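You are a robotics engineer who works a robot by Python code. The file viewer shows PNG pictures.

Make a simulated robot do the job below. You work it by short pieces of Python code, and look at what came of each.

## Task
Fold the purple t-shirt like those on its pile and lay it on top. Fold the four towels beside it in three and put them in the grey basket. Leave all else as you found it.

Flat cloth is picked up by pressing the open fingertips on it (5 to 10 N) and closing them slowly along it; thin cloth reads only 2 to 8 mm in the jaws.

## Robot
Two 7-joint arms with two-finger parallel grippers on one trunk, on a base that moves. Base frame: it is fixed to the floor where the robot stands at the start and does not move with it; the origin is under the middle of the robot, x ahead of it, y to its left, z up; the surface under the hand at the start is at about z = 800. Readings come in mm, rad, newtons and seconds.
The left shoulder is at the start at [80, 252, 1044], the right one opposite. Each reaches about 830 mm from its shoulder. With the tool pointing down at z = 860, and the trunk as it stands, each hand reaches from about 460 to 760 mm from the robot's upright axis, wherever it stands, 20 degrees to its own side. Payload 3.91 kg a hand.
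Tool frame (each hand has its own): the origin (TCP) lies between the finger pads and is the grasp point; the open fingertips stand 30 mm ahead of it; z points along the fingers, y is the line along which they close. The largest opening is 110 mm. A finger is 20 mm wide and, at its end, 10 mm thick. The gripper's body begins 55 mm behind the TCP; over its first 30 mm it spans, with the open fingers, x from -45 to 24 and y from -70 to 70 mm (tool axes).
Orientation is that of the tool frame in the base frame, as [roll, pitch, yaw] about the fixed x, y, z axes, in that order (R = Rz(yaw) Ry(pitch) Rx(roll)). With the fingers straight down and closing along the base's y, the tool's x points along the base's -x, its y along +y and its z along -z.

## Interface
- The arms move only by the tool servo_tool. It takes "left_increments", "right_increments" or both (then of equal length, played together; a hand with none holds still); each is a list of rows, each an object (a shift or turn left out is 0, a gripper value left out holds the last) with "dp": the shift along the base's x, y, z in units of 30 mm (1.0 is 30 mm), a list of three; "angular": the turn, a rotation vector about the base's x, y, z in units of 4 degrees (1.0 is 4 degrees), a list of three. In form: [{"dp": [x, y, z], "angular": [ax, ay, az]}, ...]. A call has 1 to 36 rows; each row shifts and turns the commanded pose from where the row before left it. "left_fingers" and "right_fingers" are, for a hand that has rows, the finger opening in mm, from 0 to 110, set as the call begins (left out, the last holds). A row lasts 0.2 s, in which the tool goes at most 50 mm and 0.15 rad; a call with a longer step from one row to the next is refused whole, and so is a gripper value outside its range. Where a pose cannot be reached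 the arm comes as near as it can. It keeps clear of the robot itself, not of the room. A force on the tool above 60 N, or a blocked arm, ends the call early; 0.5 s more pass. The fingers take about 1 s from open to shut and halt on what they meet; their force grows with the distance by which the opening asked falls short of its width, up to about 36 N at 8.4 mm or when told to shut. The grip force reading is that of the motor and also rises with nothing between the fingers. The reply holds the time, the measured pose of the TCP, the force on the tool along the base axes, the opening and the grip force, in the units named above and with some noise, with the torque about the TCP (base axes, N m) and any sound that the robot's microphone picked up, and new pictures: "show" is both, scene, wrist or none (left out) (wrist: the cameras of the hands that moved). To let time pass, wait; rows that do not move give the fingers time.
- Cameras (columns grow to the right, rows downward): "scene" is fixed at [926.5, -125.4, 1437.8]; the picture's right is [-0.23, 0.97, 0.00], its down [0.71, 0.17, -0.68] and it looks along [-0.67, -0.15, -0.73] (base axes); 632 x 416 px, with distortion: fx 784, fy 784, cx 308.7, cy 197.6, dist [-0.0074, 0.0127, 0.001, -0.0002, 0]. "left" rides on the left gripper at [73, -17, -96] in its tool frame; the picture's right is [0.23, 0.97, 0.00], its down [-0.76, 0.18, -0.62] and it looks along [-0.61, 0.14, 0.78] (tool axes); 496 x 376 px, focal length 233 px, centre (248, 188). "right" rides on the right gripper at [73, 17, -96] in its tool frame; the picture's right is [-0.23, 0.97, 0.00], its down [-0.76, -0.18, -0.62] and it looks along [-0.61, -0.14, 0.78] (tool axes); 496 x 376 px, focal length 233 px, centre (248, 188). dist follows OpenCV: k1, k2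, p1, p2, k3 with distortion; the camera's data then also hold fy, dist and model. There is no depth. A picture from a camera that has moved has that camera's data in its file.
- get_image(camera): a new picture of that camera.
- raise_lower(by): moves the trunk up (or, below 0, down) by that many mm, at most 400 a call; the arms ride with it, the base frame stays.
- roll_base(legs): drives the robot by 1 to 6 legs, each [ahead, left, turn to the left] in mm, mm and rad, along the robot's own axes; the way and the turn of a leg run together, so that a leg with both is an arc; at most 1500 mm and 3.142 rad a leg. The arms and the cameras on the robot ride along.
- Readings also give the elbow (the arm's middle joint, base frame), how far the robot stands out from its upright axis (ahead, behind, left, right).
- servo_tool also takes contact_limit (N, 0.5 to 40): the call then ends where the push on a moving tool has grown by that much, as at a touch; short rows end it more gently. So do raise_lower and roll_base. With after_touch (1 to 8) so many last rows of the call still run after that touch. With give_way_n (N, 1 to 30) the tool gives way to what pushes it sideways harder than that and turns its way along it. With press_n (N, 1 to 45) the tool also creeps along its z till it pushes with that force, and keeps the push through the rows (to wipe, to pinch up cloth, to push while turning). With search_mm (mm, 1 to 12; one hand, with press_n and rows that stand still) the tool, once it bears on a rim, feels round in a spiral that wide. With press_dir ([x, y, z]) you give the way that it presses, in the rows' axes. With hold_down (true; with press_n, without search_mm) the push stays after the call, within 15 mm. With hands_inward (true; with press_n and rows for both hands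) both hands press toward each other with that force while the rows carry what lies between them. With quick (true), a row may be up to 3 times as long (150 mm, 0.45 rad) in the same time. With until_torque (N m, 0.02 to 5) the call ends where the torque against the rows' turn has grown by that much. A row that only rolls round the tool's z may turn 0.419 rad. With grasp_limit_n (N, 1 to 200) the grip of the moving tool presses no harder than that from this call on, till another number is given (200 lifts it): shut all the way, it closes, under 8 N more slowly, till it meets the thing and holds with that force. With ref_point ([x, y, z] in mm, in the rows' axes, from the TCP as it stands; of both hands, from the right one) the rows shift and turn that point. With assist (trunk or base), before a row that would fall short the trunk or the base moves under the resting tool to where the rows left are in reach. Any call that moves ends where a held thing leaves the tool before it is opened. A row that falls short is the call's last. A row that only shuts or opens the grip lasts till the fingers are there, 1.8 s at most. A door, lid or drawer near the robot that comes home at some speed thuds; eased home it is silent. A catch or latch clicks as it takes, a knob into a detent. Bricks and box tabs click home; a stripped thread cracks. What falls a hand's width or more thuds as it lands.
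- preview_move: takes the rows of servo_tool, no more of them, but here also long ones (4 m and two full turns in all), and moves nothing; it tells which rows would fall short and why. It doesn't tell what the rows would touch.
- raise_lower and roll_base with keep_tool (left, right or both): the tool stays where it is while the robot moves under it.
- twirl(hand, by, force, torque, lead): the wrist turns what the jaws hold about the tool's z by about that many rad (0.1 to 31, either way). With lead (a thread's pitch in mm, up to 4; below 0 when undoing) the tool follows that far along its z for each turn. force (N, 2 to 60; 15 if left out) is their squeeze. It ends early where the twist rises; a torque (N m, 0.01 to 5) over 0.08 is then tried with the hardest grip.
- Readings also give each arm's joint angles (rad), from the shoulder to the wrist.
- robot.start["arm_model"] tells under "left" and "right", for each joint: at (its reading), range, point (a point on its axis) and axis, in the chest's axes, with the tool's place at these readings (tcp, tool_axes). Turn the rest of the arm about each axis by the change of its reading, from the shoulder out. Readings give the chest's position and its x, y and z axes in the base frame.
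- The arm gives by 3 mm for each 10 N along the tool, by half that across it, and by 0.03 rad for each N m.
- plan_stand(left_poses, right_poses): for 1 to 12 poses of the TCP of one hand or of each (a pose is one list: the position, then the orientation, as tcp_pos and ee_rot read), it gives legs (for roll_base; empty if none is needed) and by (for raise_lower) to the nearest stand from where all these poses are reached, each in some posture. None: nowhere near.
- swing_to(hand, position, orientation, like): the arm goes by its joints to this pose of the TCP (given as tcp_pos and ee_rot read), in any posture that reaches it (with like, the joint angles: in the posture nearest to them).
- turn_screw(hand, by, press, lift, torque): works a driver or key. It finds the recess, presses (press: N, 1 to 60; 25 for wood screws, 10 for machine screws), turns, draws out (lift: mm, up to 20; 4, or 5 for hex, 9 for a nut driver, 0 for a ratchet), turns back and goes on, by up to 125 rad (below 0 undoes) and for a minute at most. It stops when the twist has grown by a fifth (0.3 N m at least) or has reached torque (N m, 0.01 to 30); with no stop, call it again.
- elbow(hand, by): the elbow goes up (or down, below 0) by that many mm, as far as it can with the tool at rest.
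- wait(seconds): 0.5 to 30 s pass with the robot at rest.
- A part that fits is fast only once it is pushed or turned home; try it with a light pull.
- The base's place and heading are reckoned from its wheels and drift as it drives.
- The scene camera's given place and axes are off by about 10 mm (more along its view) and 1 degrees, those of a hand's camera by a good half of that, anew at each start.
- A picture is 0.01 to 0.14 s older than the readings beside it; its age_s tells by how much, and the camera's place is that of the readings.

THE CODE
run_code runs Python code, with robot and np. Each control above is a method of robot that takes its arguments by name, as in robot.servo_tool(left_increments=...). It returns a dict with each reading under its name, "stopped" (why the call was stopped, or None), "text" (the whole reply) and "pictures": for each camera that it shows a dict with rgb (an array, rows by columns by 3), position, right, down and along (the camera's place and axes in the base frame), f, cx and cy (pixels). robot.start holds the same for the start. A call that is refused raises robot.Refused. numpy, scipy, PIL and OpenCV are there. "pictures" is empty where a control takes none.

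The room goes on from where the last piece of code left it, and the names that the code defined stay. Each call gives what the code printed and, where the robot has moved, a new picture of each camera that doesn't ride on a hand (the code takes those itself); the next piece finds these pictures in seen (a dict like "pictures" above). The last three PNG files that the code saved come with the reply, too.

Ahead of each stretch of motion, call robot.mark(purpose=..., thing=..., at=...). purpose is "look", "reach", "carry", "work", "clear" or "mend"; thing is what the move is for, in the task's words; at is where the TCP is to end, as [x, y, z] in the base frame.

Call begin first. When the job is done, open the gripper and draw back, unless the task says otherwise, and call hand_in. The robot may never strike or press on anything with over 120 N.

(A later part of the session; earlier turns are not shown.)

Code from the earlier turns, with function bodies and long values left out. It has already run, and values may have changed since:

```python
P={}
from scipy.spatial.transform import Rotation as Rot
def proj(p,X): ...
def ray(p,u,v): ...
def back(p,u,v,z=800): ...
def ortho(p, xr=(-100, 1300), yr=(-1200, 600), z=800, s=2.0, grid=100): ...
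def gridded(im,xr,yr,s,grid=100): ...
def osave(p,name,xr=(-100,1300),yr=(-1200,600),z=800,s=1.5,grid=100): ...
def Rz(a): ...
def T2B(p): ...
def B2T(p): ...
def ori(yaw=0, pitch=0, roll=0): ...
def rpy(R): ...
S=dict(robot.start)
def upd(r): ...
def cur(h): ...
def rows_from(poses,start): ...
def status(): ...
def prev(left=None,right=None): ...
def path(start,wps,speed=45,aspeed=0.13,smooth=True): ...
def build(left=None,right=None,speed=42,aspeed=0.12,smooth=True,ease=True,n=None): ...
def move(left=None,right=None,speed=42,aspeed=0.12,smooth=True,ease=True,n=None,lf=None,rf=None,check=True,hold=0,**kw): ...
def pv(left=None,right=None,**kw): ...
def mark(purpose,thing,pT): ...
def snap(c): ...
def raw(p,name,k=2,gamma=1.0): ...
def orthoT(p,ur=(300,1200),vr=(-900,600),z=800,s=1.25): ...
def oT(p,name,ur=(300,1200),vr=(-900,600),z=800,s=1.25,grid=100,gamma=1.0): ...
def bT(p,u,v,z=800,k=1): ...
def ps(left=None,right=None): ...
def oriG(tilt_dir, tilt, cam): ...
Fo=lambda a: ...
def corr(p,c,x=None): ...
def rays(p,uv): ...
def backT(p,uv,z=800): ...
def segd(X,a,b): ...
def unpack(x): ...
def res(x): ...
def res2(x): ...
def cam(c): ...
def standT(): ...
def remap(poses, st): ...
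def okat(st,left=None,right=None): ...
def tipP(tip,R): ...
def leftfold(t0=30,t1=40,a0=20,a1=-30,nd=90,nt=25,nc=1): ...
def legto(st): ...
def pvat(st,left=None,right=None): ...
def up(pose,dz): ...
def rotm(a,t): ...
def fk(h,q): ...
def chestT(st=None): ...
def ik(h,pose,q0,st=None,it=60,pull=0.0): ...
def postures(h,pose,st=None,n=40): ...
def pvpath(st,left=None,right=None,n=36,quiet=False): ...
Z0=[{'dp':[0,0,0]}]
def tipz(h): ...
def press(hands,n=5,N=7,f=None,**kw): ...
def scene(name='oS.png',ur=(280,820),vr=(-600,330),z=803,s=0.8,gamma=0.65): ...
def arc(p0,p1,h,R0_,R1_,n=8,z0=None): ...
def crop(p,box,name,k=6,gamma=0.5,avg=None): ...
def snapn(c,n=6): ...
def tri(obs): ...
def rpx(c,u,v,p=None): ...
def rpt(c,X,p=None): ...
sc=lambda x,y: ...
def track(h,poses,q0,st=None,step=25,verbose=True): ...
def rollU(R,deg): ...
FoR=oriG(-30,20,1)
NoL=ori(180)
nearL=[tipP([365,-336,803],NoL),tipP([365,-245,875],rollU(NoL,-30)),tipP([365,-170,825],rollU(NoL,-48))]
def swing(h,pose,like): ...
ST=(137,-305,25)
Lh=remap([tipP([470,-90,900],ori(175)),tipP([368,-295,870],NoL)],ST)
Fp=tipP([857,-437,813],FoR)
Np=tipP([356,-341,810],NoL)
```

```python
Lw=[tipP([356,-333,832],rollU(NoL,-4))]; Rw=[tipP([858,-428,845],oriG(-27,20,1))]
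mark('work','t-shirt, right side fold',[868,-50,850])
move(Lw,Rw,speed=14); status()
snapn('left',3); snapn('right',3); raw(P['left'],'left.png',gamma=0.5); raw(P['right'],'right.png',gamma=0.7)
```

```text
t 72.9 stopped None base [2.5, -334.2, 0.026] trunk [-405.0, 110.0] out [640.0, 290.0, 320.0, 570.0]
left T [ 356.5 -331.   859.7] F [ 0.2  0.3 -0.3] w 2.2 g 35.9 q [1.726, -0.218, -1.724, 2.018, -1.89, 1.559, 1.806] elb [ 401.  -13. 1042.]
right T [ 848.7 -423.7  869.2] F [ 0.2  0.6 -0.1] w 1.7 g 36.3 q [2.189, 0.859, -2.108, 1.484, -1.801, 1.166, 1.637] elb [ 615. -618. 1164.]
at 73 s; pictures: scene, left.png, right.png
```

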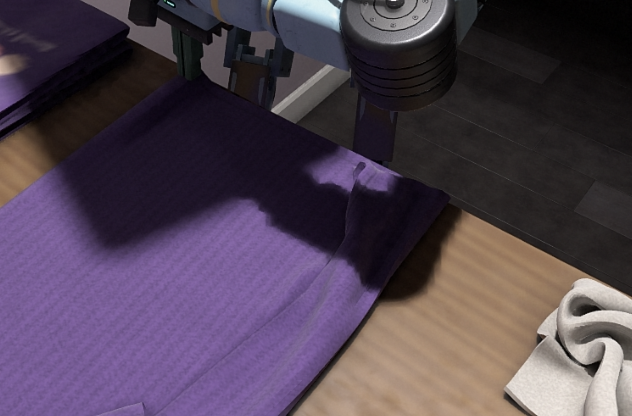

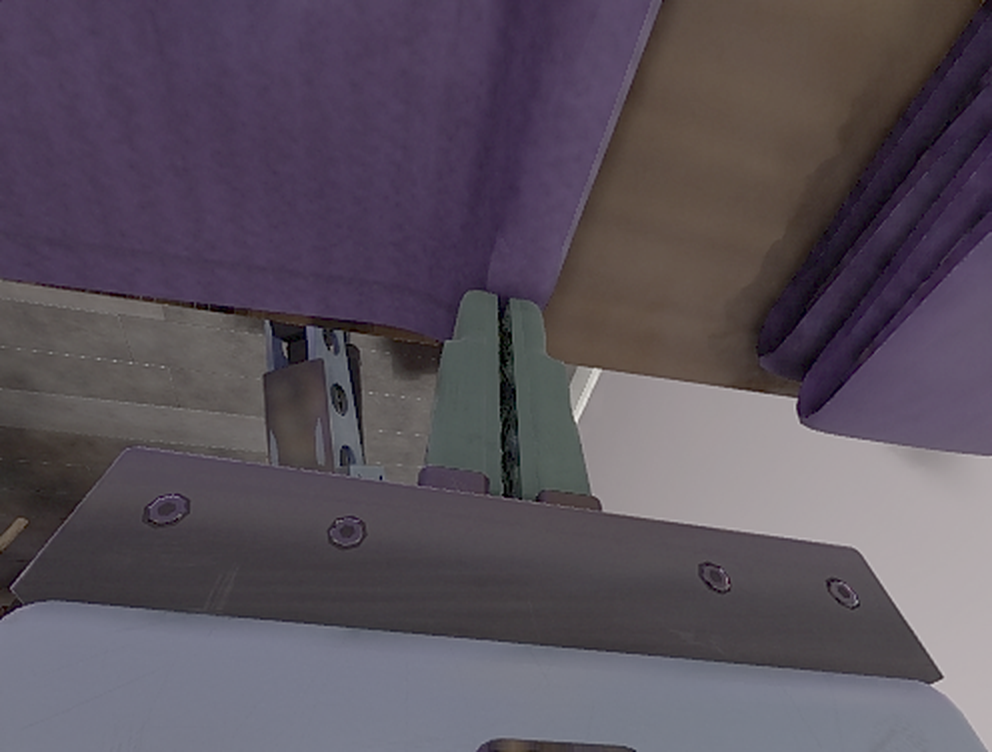

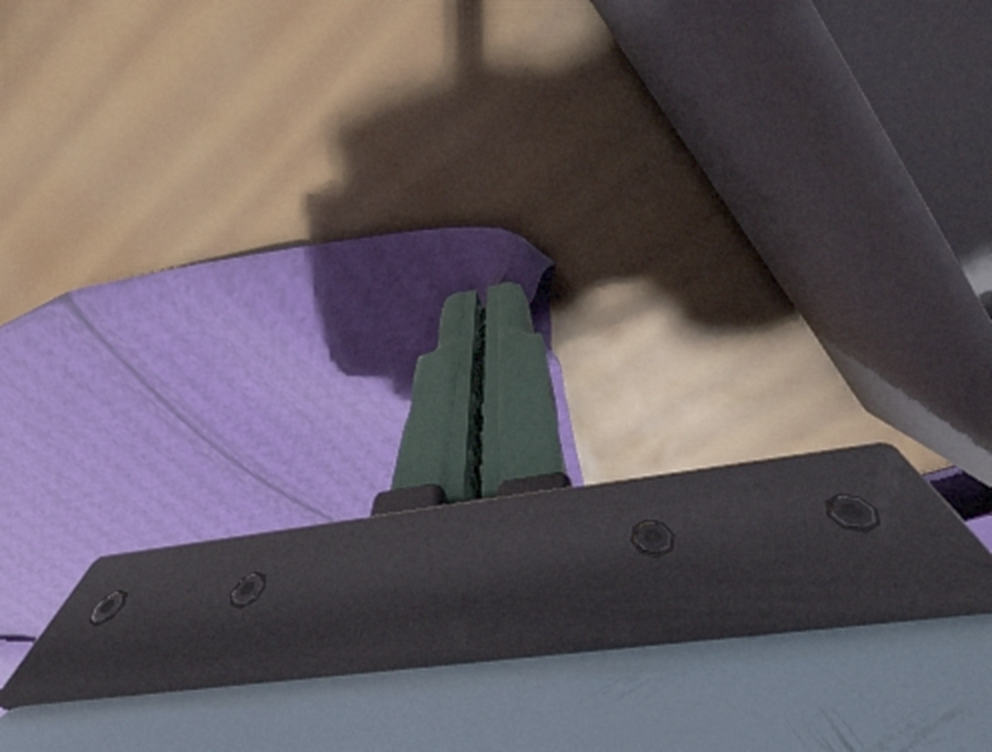

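```python
Lw=[tipP([356,-305,860],rollU(NoL,-14)),tipP([355,-260,870],rollU(NoL,-28)),tipP([353,-220,856],rollU(NoL,-40)),tipP([352,-196,826],rollU(NoL,-48))]
Rw=[tipP([855,-365,915],oriG(-18,21,1)),tipP([848,-245,955],oriG(0,22,1)),tipP([840,-125,915],oriG(17,25,1)),tipP([837,-64,832],oriG(28,28,1))]
t=pv(Lw,Rw,speed=28)
if 'short' not in t:
    move(Lw,Rw,speed=28); status()
    scene(); snapn('left',3); snapn('right',3)
    oT(cam('right'),'oR.png',ur=(650,1080),vr=(-400,200),s=0.6,grid=50,z=808,gamma=0.7)
    oT(cam('left'),'oL.png',ur=(280,600),vr=(-400,0),s=0.45,grid=50,z=808,gamma=0.55)
```

```text
18 every row is in reach
t 77.1 stopped None base [2.5, -334.2, 0.026] trunk [-405.0, 110.0] out [760.0, 290.0, 520.0, 340.0]
left T [ 351.3 -174.2  845.7] F [ 0.2 -0.   0.4] w 2.2 g 35.6 q [1.415, 0.764, -1.555, 2.3, -1.695, 0.836, 0.906] elb [188. 229. 993.]
right T [824.4 -71.4 858.9] F [ 0.2 -0.   0. ] w 1.7 g 36.6 q [1.981, 0.117, -1.934, 0.873, -1.745, 0.902, 0.864] elb [ 606. -375. 1115.]
at 77 s; pictures: scene, oS.png, oR.png, oL.png
```

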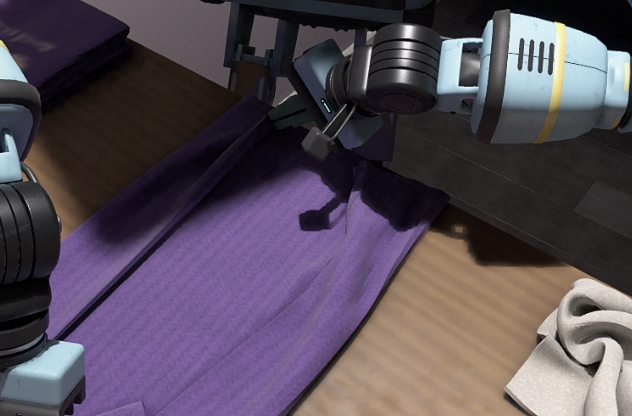

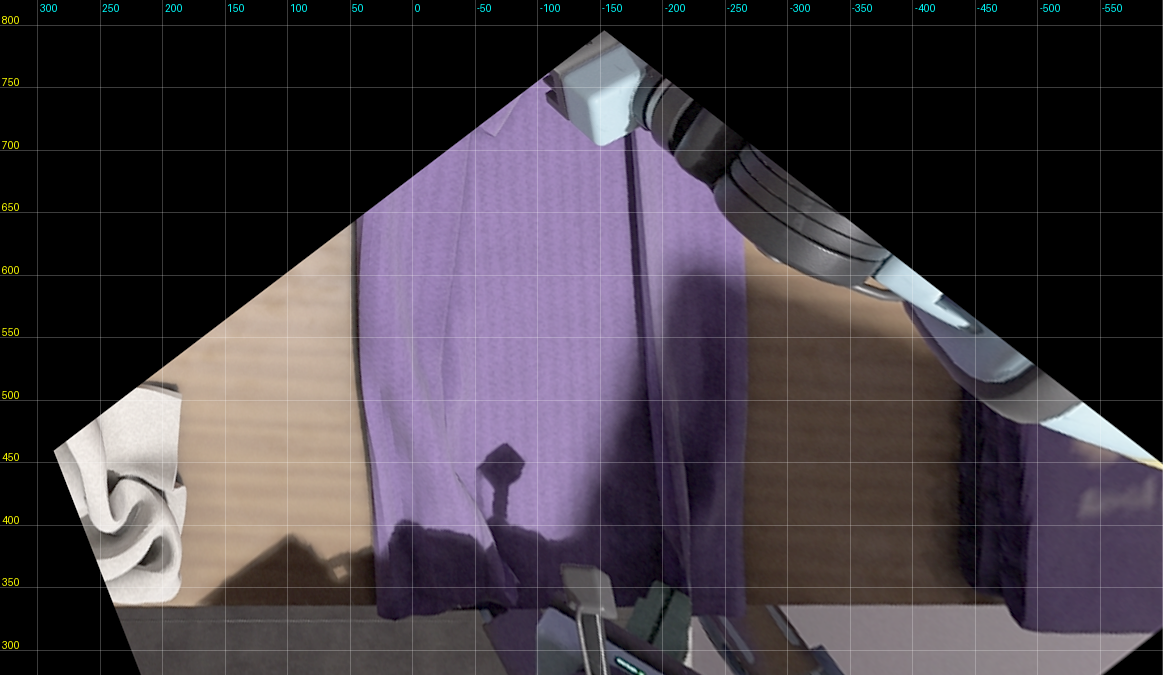

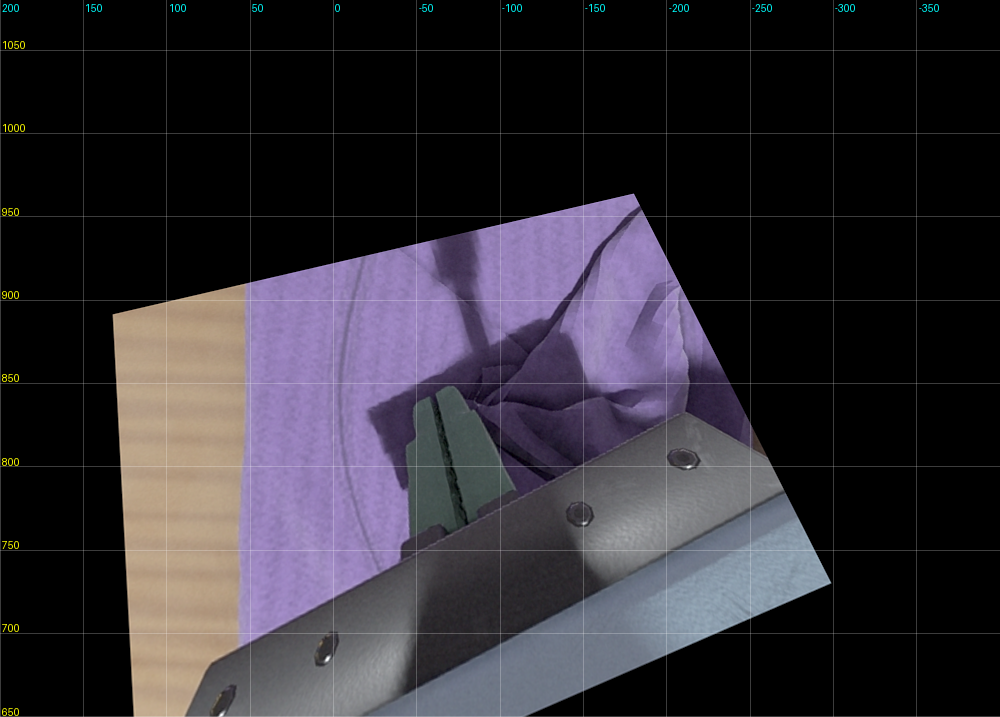

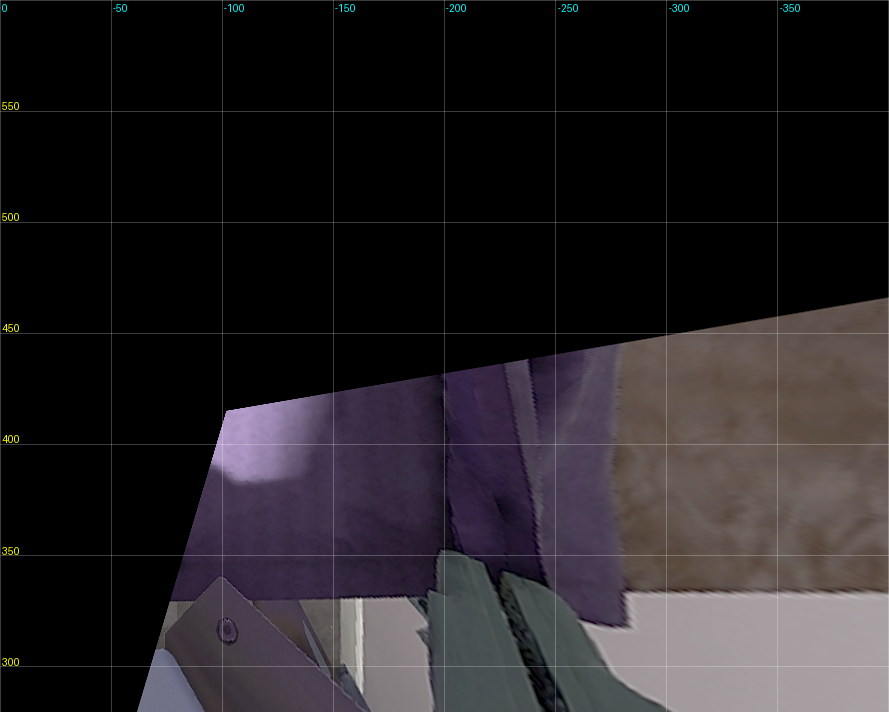

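```python
Lw=[tipP([353,-170,824],rollU(NoL,-48))]
Rw=[tipP([838,-18,832],oriG(28,31,1))]
mark('work','t-shirt, right side fold',Rw[-1][0])
move(Lw,Rw,speed=14); status()
scene(); snapn('left',3); snapn('right',3)
oT(cam('right'),'oR.png',ur=(650,1080),vr=(-400,200),s=0.6,grid=50,z=808,gamma=0.7); raw(P['right'],'right.png',gamma=0.7)
```

```text
t 78.9 stopped None base [2.5, -334.2, 0.026] trunk [-405.0, 110.0] out [770.0, 290.0, 540.0, 310.0]
left T [ 353.  -148.1  843.7] F [ 0.2 -0.   0.1] w 2.2 g 35.6 q [1.417, 0.836, -1.536, 2.283, -1.6, 0.843, 0.787] elb [ 169.  239. 1002.]
right T [824.  -25.  857.8] F [ 0.1 -0.2 -0.3] w 1.7 g 36.2 q [1.922, -0.072, -1.911, 0.586, -1.737, 0.88, 0.778] elb [ 573. -320. 1097.]
at 79 s; pictures: scene, oS.png, oR.png, right.png
```

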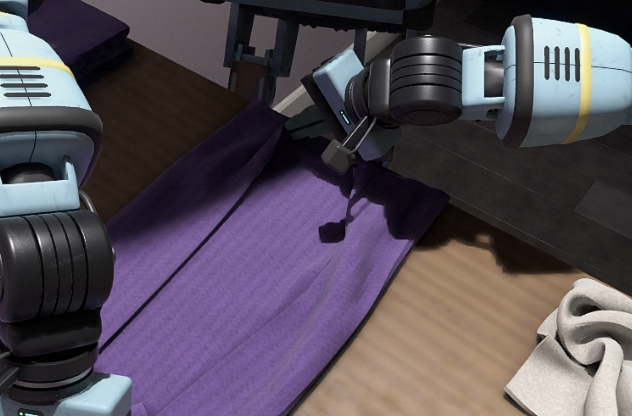

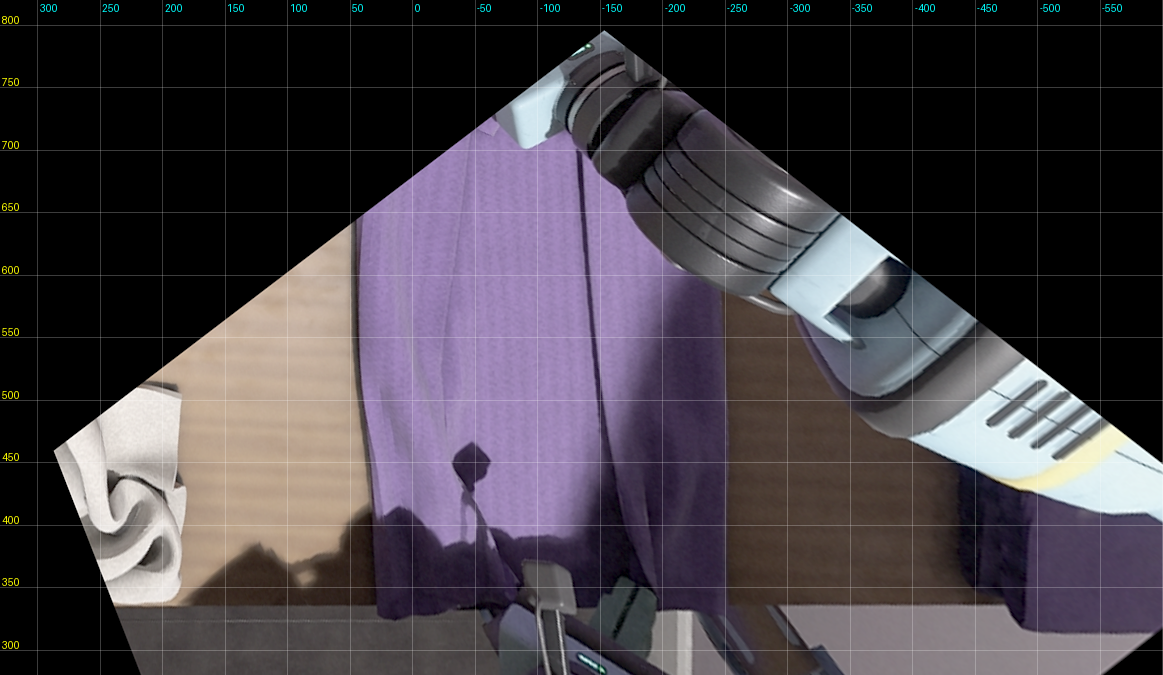

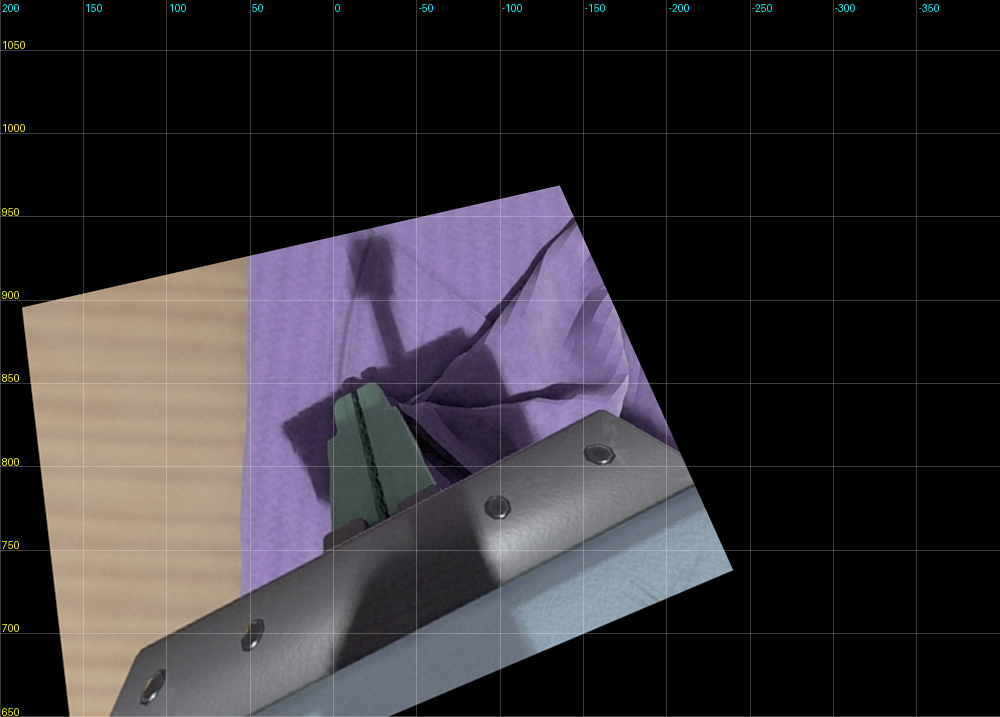

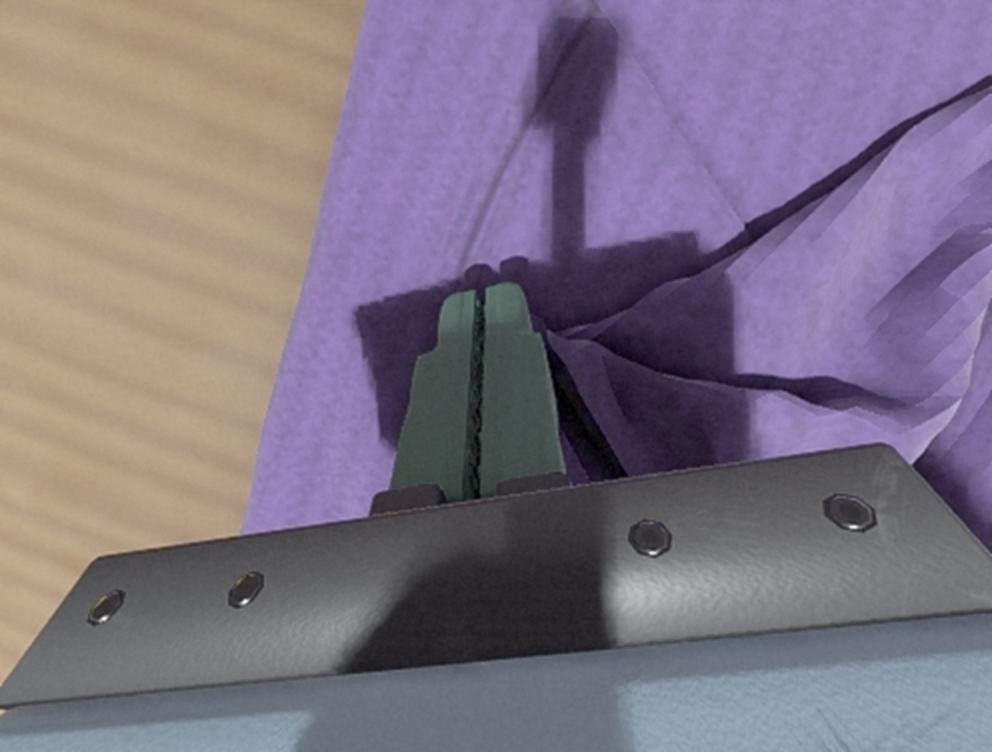

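```python
mark('clear','t-shirt, right side fold',[800,-120,1100])
move([tipP([353,-165,824],rollU(NoL,-48))],[tipP([838,-14,830],oriG(28,31,1))],n=2,lf=36,rf=36,hold=1)
Lw=[tipP([353,-120,865],rollU(NoL,-42)),tipP([430,60,1040],ori(180,-10))]
Rw=[tipP([832,-20,900],oriG(28,31,1)),tipP([815,-150,1070],oriG(10,28,1))]
move(Lw,Rw); status()
scene(); snapn('left',3); snapn('right',3)
oT(cam('right'),'oR.png',ur=(500,1080),vr=(-450,200),s=0.65,grid=50,z=808,gamma=0.7); raw(P['right'],'right.png',gamma=0.7)
```

```text
t 82.3 stopped None base [2.5, -334.2, 0.026] trunk [-405.0, 110.0] out [700.0, 290.0, 570.0, 420.0]
left T [ 425.2   60.8 1067.7] F [ 0.2  0.1 -0.4] w 36.3 g 0.1 q [2.161, 0.923, -1.332, 2.189, -1.431, 1.691, 0.841] elb [ 178.  267. 1177.]
right T [ 800.2 -151.4 1096. ] F [ 0.5  0.2 -0.1] w 35.7 g 0.1 q [2.433, 0.351, -1.861, 1.285, -1.618, 1.351, 1.19] elb [ 609. -457. 1260.]
at 82 s; pictures: scene, oS.png, oR.png, right.png
```

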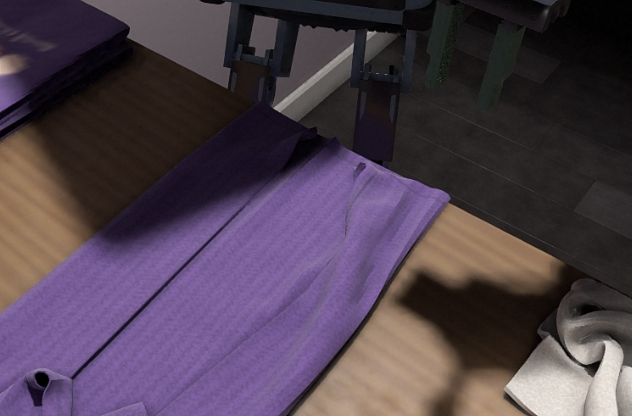

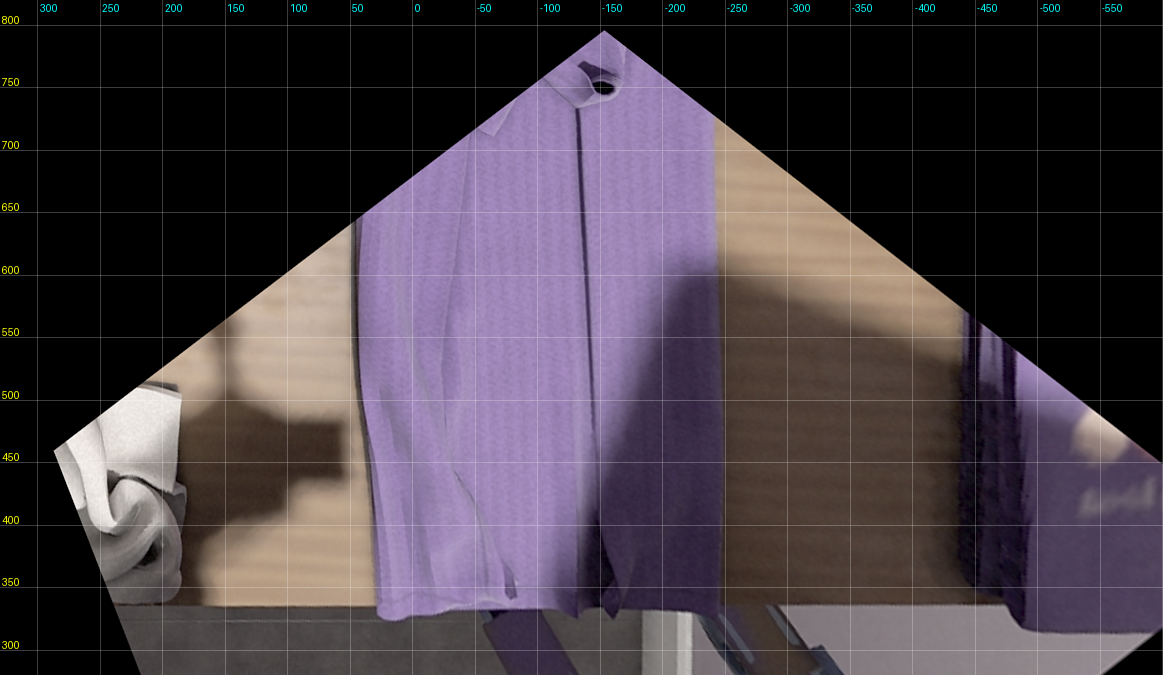

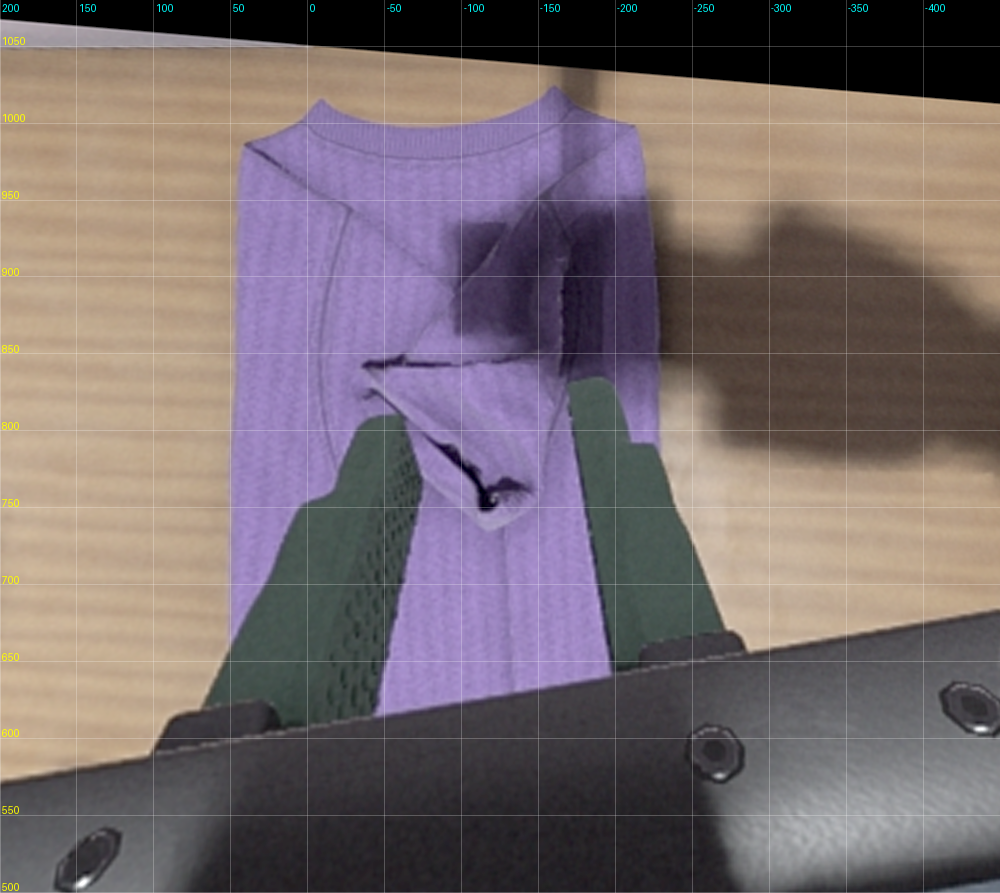

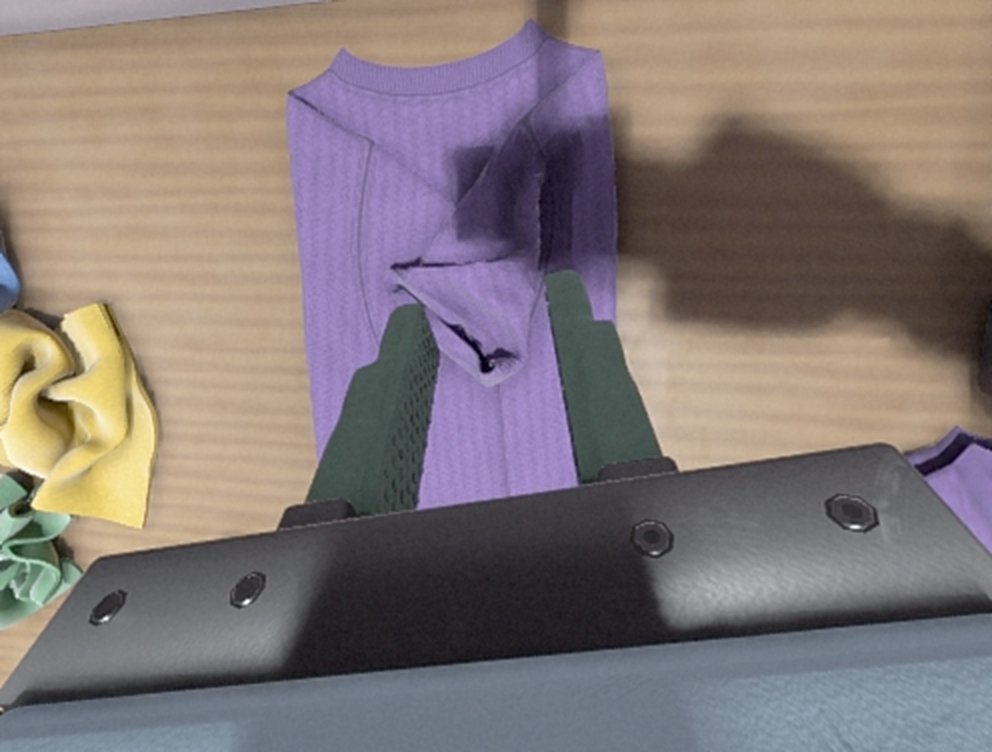

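```python
snapn('scene',6); snapn('right',8)
crop(P['scene'],(0,340,160,416),'c1.png',k=8,gamma=0.8)
crop(P['right'],(180,90,290,200),'c2.png',k=9,gamma=1.3)
print(B2T(cam('right')['position']))
```

```text
[ 823.34799657 -168.653706   1212.82475664]
at 82 s; pictures: c1.png, c2.png
```

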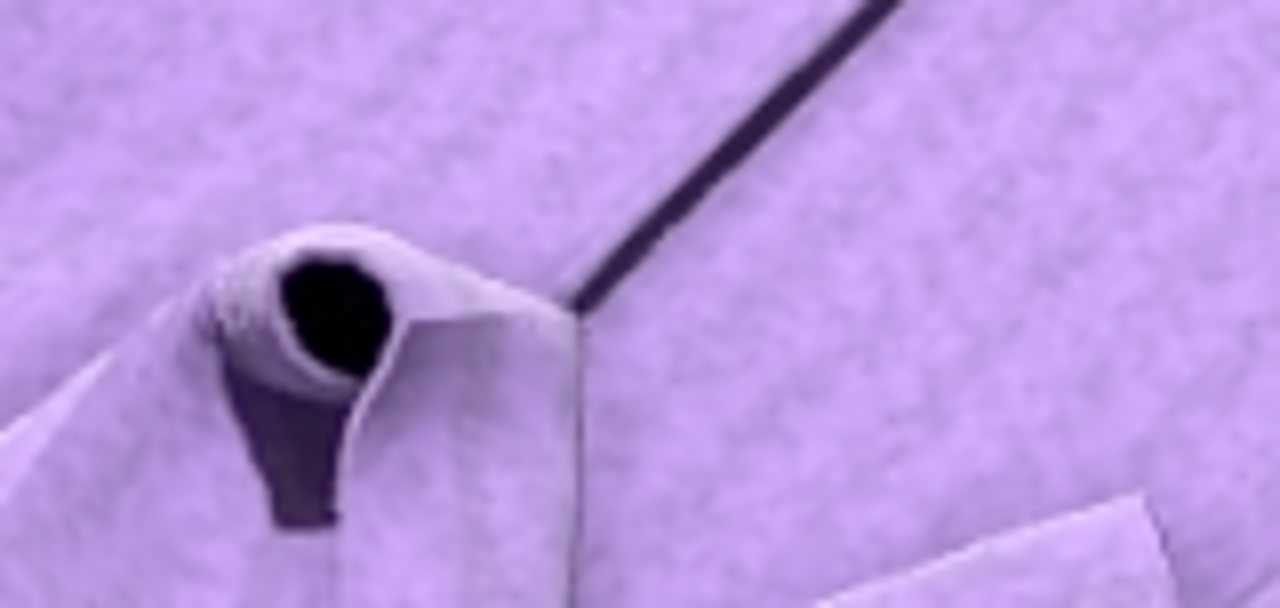

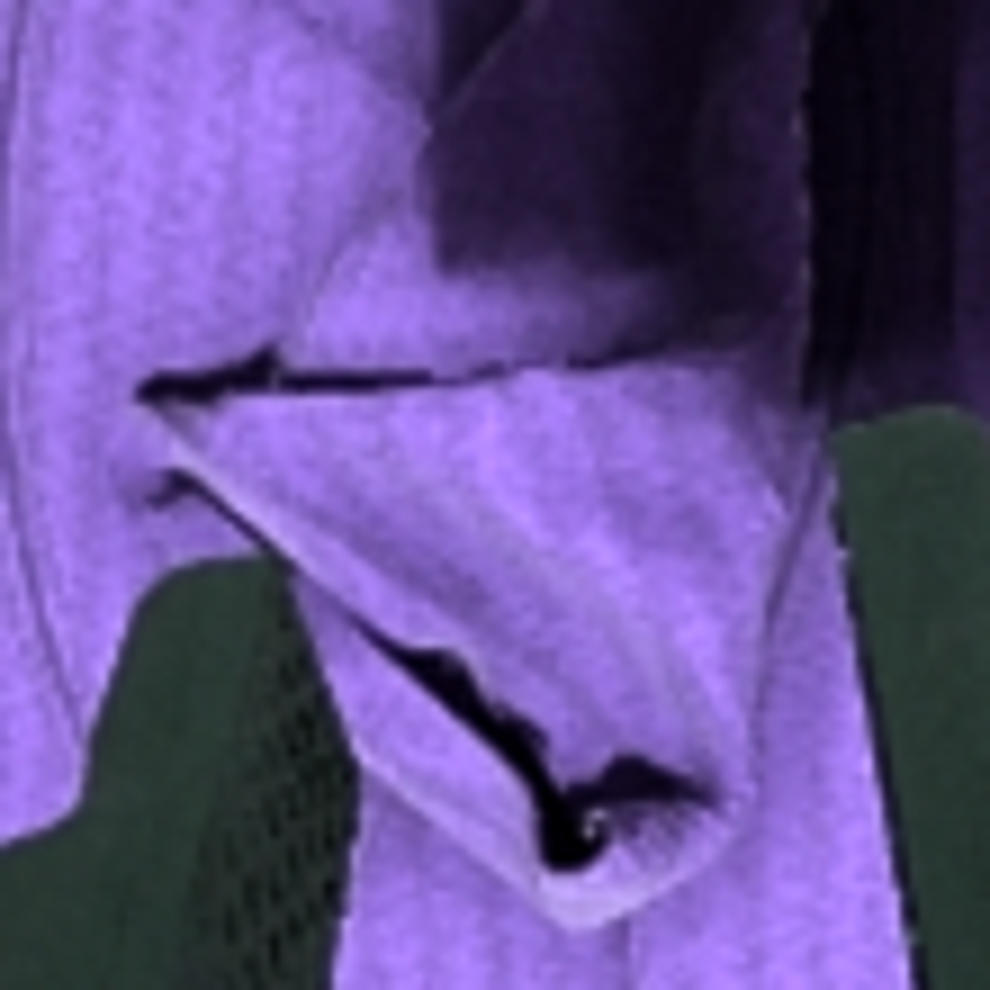

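```python
SOFF=np.array([-3,6,0.])
sc=lambda x,y: rpx('scene',x/8-0.5,340+y/8-0.5)
rc=lambda x,y: rpx('right',180+x/9-0.5,90+y/9-0.5)
for n,a,b in [('hole',(335,315),(570,835)),('outer rim',(335,228),(640,905)),('foot',(575,315),(580,928)),('right rim',(205,315),(740,810)),('shadow corner',(275,528),(640,762)),('left sleeve corner',(1140,497),(1,1))]:
    print(n,tri([sc(*a),rc(*b)]))
```

```text
hole (array([ 758.7, -120.7,  842.9]), [1.9, 1.9])
outer rim (array([ 747.5, -132.8,  837.4]), [1.0, 1.0])
foot (array([ 735.5, -118.3,  813.7]), [1.7, 1.7])
right rim (array([ 759.6, -150.3,  814.8]), [0.7, 0.7])
shadow corner (array([ 768.7, -130.4,  804. ]), [0.2, 0.2])
left sleeve corner (array([817.2, -26.5, 944. ]), [78.0, 78.0])
at 82 s; pictures: none, as the robot has not moved
```

```python
O=oriG(42,15,1)
Rw=[tipP([790,-130,900],O),tipP([786,-124,845],O),tipP([785,-123,818],O)]
mark('mend','t-shirt, curled right sleeve',Rw[-1][0])
move(right=Rw,rf=0,speed=35,grasp_limit_n=200)
press(('right',),n=4,N=2.5)
d=T2B([-0.68,0.73,0])*32/30/4
r=upd(robot.servo_tool(right_increments=[{'dp':d.tolist()}]*4+Z0*2,right_fingers=80,press_n=2.5,press_dir=[0,0,-1])); print(r['stopped'],tipz('right'),S['right_width'],S['right_contact_force'])
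snapn('right',3); raw(P['right'],'right.png',gamma=0.7)
```

```text
press None [('right', array([ 785.4, -123.3,  814.4]), array([0.1, 0.1, 0.1]), 0.0, 27.6)]
None [ 763.58432423 -100.03616149  812.42382021] 80.1 [0.2, -0.3, 0.4]
at 87 s; pictures: scene, right.png
```

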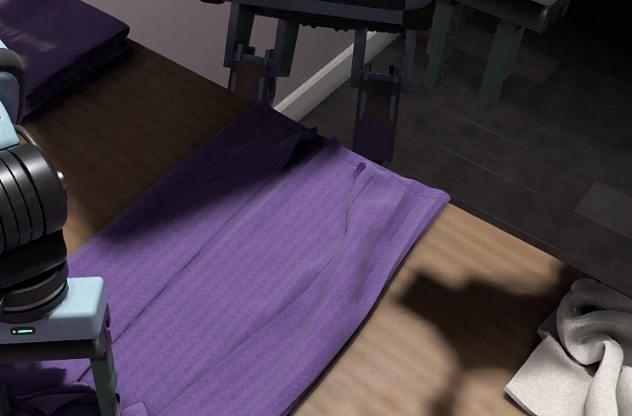

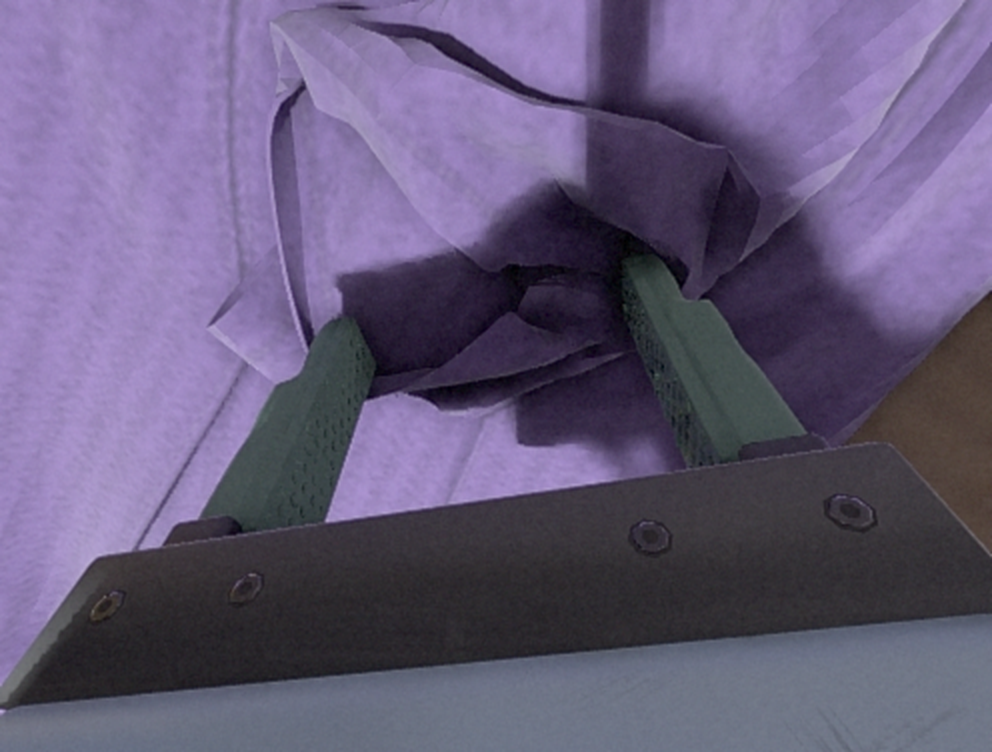

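```python
mark('clear','t-shirt, right sleeve',[770,-130,1010])
move(right=[tipP([763,-100,880],O),tipP([775,-135,985],oriG(20,20,1))]); 
snapn('scene',4); snapn('right',4)
crop(P['scene'],(0,316,200,416),'c1.png',k=6,gamma=0.8); raw(P['right'],'right.png',gamma=1.0)
oT(cam('right'),'oR.png',ur=(620,1050),vr=(-300,100),s=0.45,grid=50,z=810,gamma=1.0)
```

```text
at 89 s; pictures: scene, c1.png, right.png, oR.png
```

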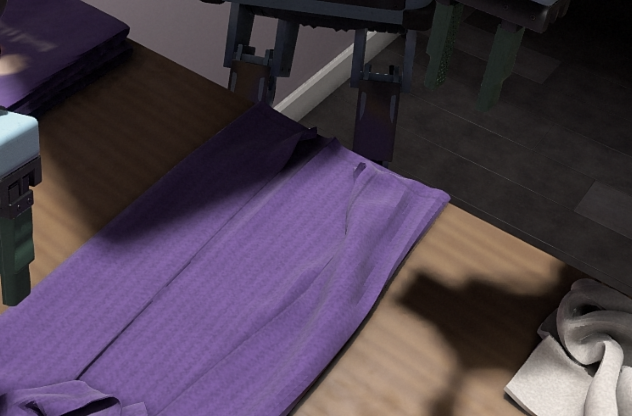

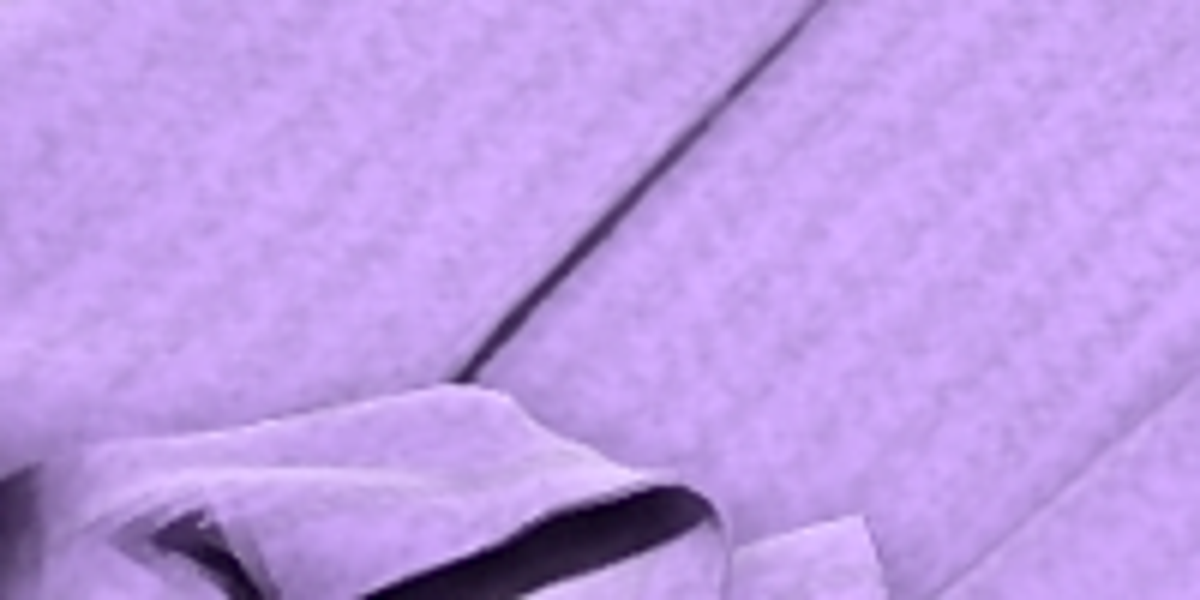

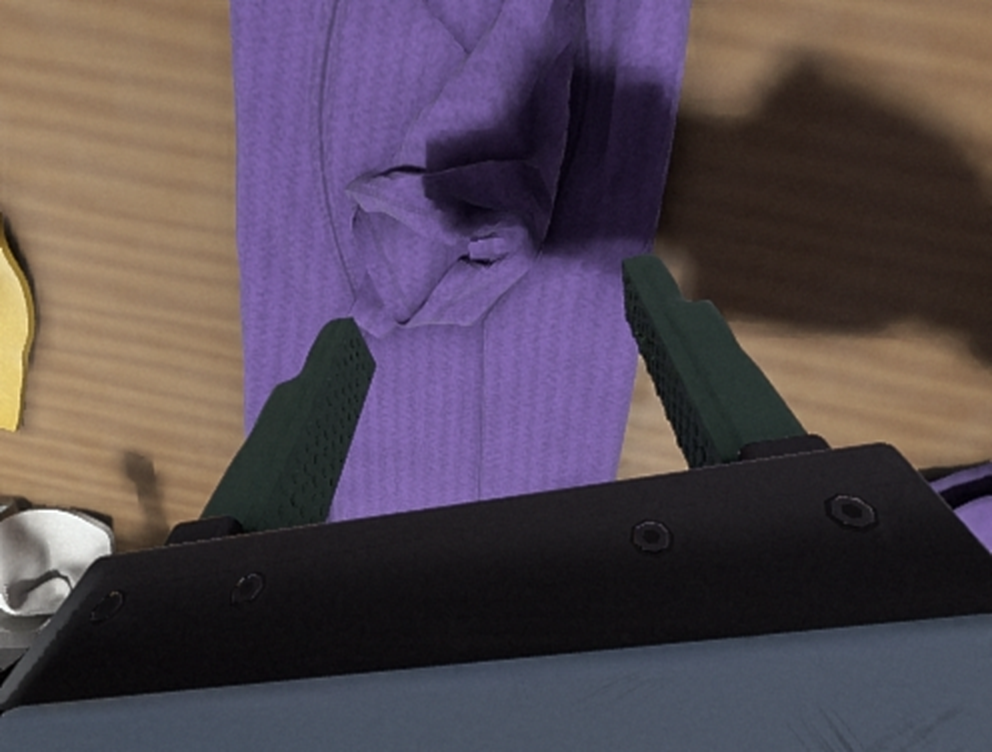

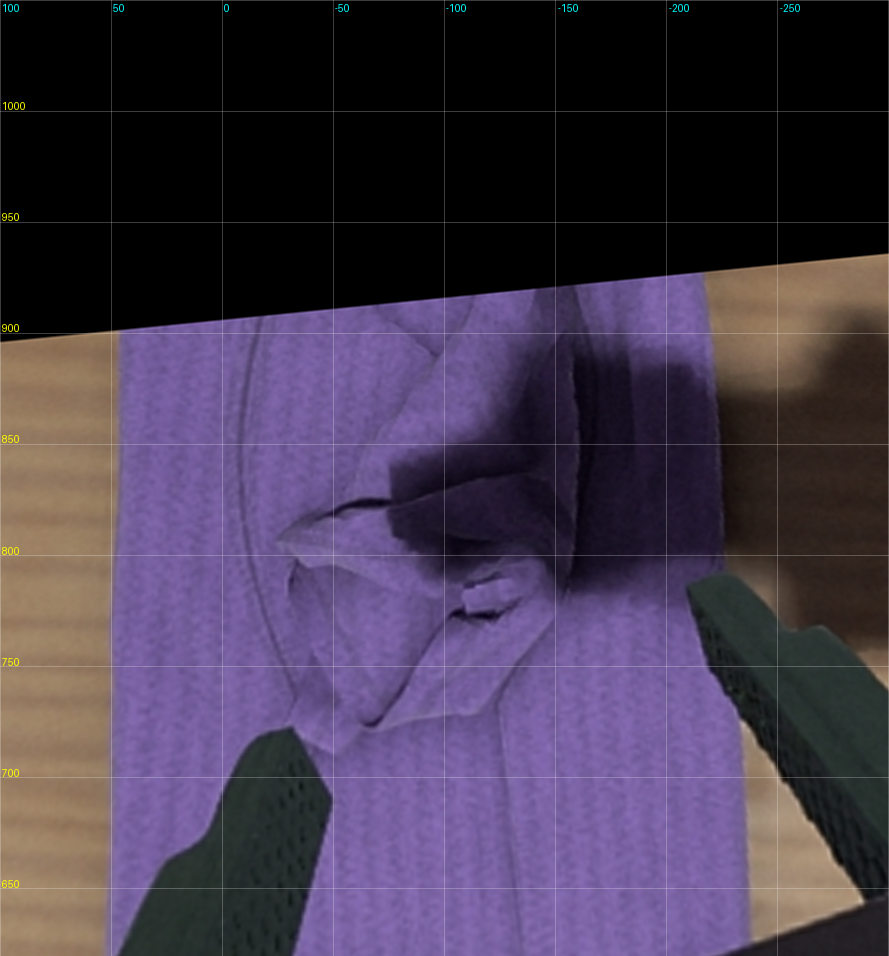

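```python
sc=lambda x,y: rpx('scene',x/6-0.5,316+y/6-0.5)
for n,a,b in [('front fold',(690,490),[724,-68,810]),('foot',(480,388),[729,-114,810]),('corner piece',(205,520),[775,-128,810]),('left sleeve corner',(862,518),[711,-50,810]),('edge',(380,592),[772,-103,810])]:
    print(n,tri([sc(*a),rpt('right',b)]))
for u in (900,950,1000): print(u,ps(left=[([u,15,845],oriG(0,25,1))],right=[([u,-200,845],oriG(0,25,1))]))
```

```text
front fold (array([725.9, -70.7, 821.1]), [0.9, 0.9])
foot (array([ 729.1, -114. ,  810. ]), [0.1, 0.1])
corner piece (array([ 772.1, -127.7,  813.1]), [3.3, 3.3])
left sleeve corner (array([711.7, -51.3, 814.3]), [0.5, 0.5])
edge (array([ 765.9, -101.7,  808.3]), [5.9, 5.9])
900 (array([276., -74.]), np.float64(-5.0), 0.0, [[225.0, 150.0, 0.0], [0.0, 0.0, -0.524]])
950 (array([276., -74.]), np.float64(-5.0), 0.0, [[225.0, 150.0, 0.0], [0.0, 0.0, -0.524]])
1000 None
at 89 s; pictures: scene
```

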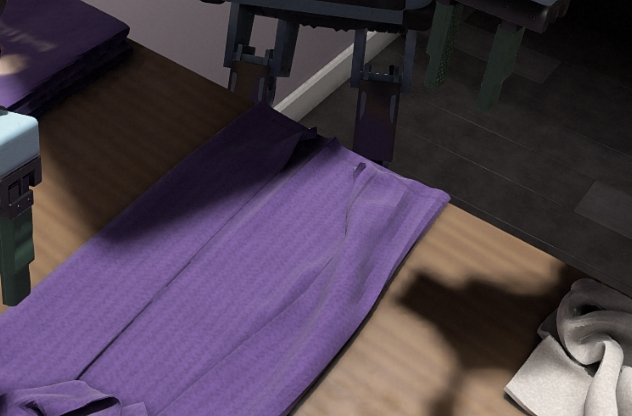

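```python
def rollV(R,deg): return Rot.from_rotvec(T2B([0,-1,0])*np.radians(deg)).as_matrix()@R   # +: fingers lean to +u
OL=ori(-90); OR=ori(90)
ST=(10,-105,0); ST2=(255,-105,0)
LH=[tipP([350,3,890],OL),tipP([350,3,805],OL),tipP([540,10,1010],OL)]; RH=[tipP([350,-230,890],OR),tipP([350,-230,805],OR),tipP([540,-222,1010],OR)]
def nowpose(h,st=None):
    p,R=cur(h); p=B2T(p)
    if st is None: return (p,R)
    u,v,hd=standT(); Rr=Rz(np.radians(st[2]-hd)); return (Rr@(p-[u,v,0])+[st[0],st[1],0],Rr@R)
for h,W,O in(('left',LH,OL),('right',RH,OR)):
    print(h); o_=track(h,[nowpose(h,ST)]+W,S[h+'_joint angles'],ST)
    v=W[-1][0][1]; _=track(h,[tipP([785,v,1010],O),tipP([985,v+18,835],rollV(O,24))],o_[-1][0],ST2)
print(pvpath(ST,left=LH,right=RH))
```

```text
left
  [ 2.16  0.92 -1.33  2.19 -1.43  1.69  0.84] err 0 elb [ 291.  397. 1177.] wr [ 398.  118. 1255.]
  [ 1.35  0.53 -1.01  2.27 -1.93  2.01  3.  ] err 30 elb [314. 295. 967.] wr [ 367.   21. 1098.]
  [ 1.18  0.51 -1.1   2.24 -2.18  1.96  2.99] err 0 elb [282. 286. 923.] wr [ 350.    3. 1025.]
  [ 1.87  0.38 -1.07  1.57 -1.74  2.01  2.68] err 0 elb [ 388.  248. 1105.] wr [ 540.   10. 1230.]
  [ 1.87  0.38 -1.07  1.57 -1.74  2.01  2.68] err 0 elb [ 633.  248. 1105.] wr [ 785.   10. 1230.]
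  [ 1.71  0.21 -1.25  0.92 -2.23  1.24  2.26] err 0 elb [ 634.  191. 1047.] wr [ 895.   28. 1036.]
right
  [ 2.32  0.36 -1.88  1.37 -1.58  1.26  1.11] err 0 elb [ 385. -447. 1224.] wr [ 585. -215. 1191.]
  [ 2.88  0.15 -2.57  2.32 -1.11  0.52  3.  ] err 8 elb [ 312. -388. 1374.] wr [ 356. -228. 1114.]
  [ 2.57  0.2  -2.57  2.16 -1.29  0.58  3.  ] err 41 elb [ 370. -405. 1289.] wr [ 390. -230. 1035.]
  [ 2.72  0.3  -2.32  1.58 -0.85  1.17  2.45] err 0 elb [ 338. -431. 1333.] wr [ 540. -222. 1230.]
  [ 2.72  0.3  -2.32  1.58 -0.85  1.17  2.45] err 0 elb [ 583. -431. 1333.] wr [ 785. -222. 1230.]
  [ 2.18  0.01 -2.46  0.87 -1.15  0.73  2.37] err 0 elb [ 652. -340. 1168.] wr [ 895. -204. 1036.]
left wp rows [23 26 36]
right wp rows [21 25 36]
left hand would fall short: row 24, 25, 26 (row 24: joint 3, 7 at its end (1 is at the shoulder); short by 27.0 mm and 0.0 rad; another posture of the arm reaches the last pose; with assist the robot looks for a place from which the rows are in reach)
right hand would fall short: row 21, 22, 23, 24, 25 (row 21: joint 3, 7 at its end (1 is at the shoulder); short by 7.0 mm and 0.035 rad; another posture of the arm reaches the last pose; with assist the robot looks for a place from which the rows are in reach)
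left hand would fall short: row 24, 25, 26 (row 24: joint 3, 7 at its end (1 is at the shoulder); short by 27.0 mm and 0.0 rad; another posture of the arm reaches the last pose; with assist the robot looks for a place from which the rows are in reach)
right hand would fall short: row 21, 22, 23, 24, 25 (row 21: joint 3, 7 at its end (1 is at the shoulder); short by 7.0 mm and 0.035 rad; another posture of the arm reaches the last pose; with assist the robot looks for a place from which the rows are in reach)
at 89 s; pictures: scene
```

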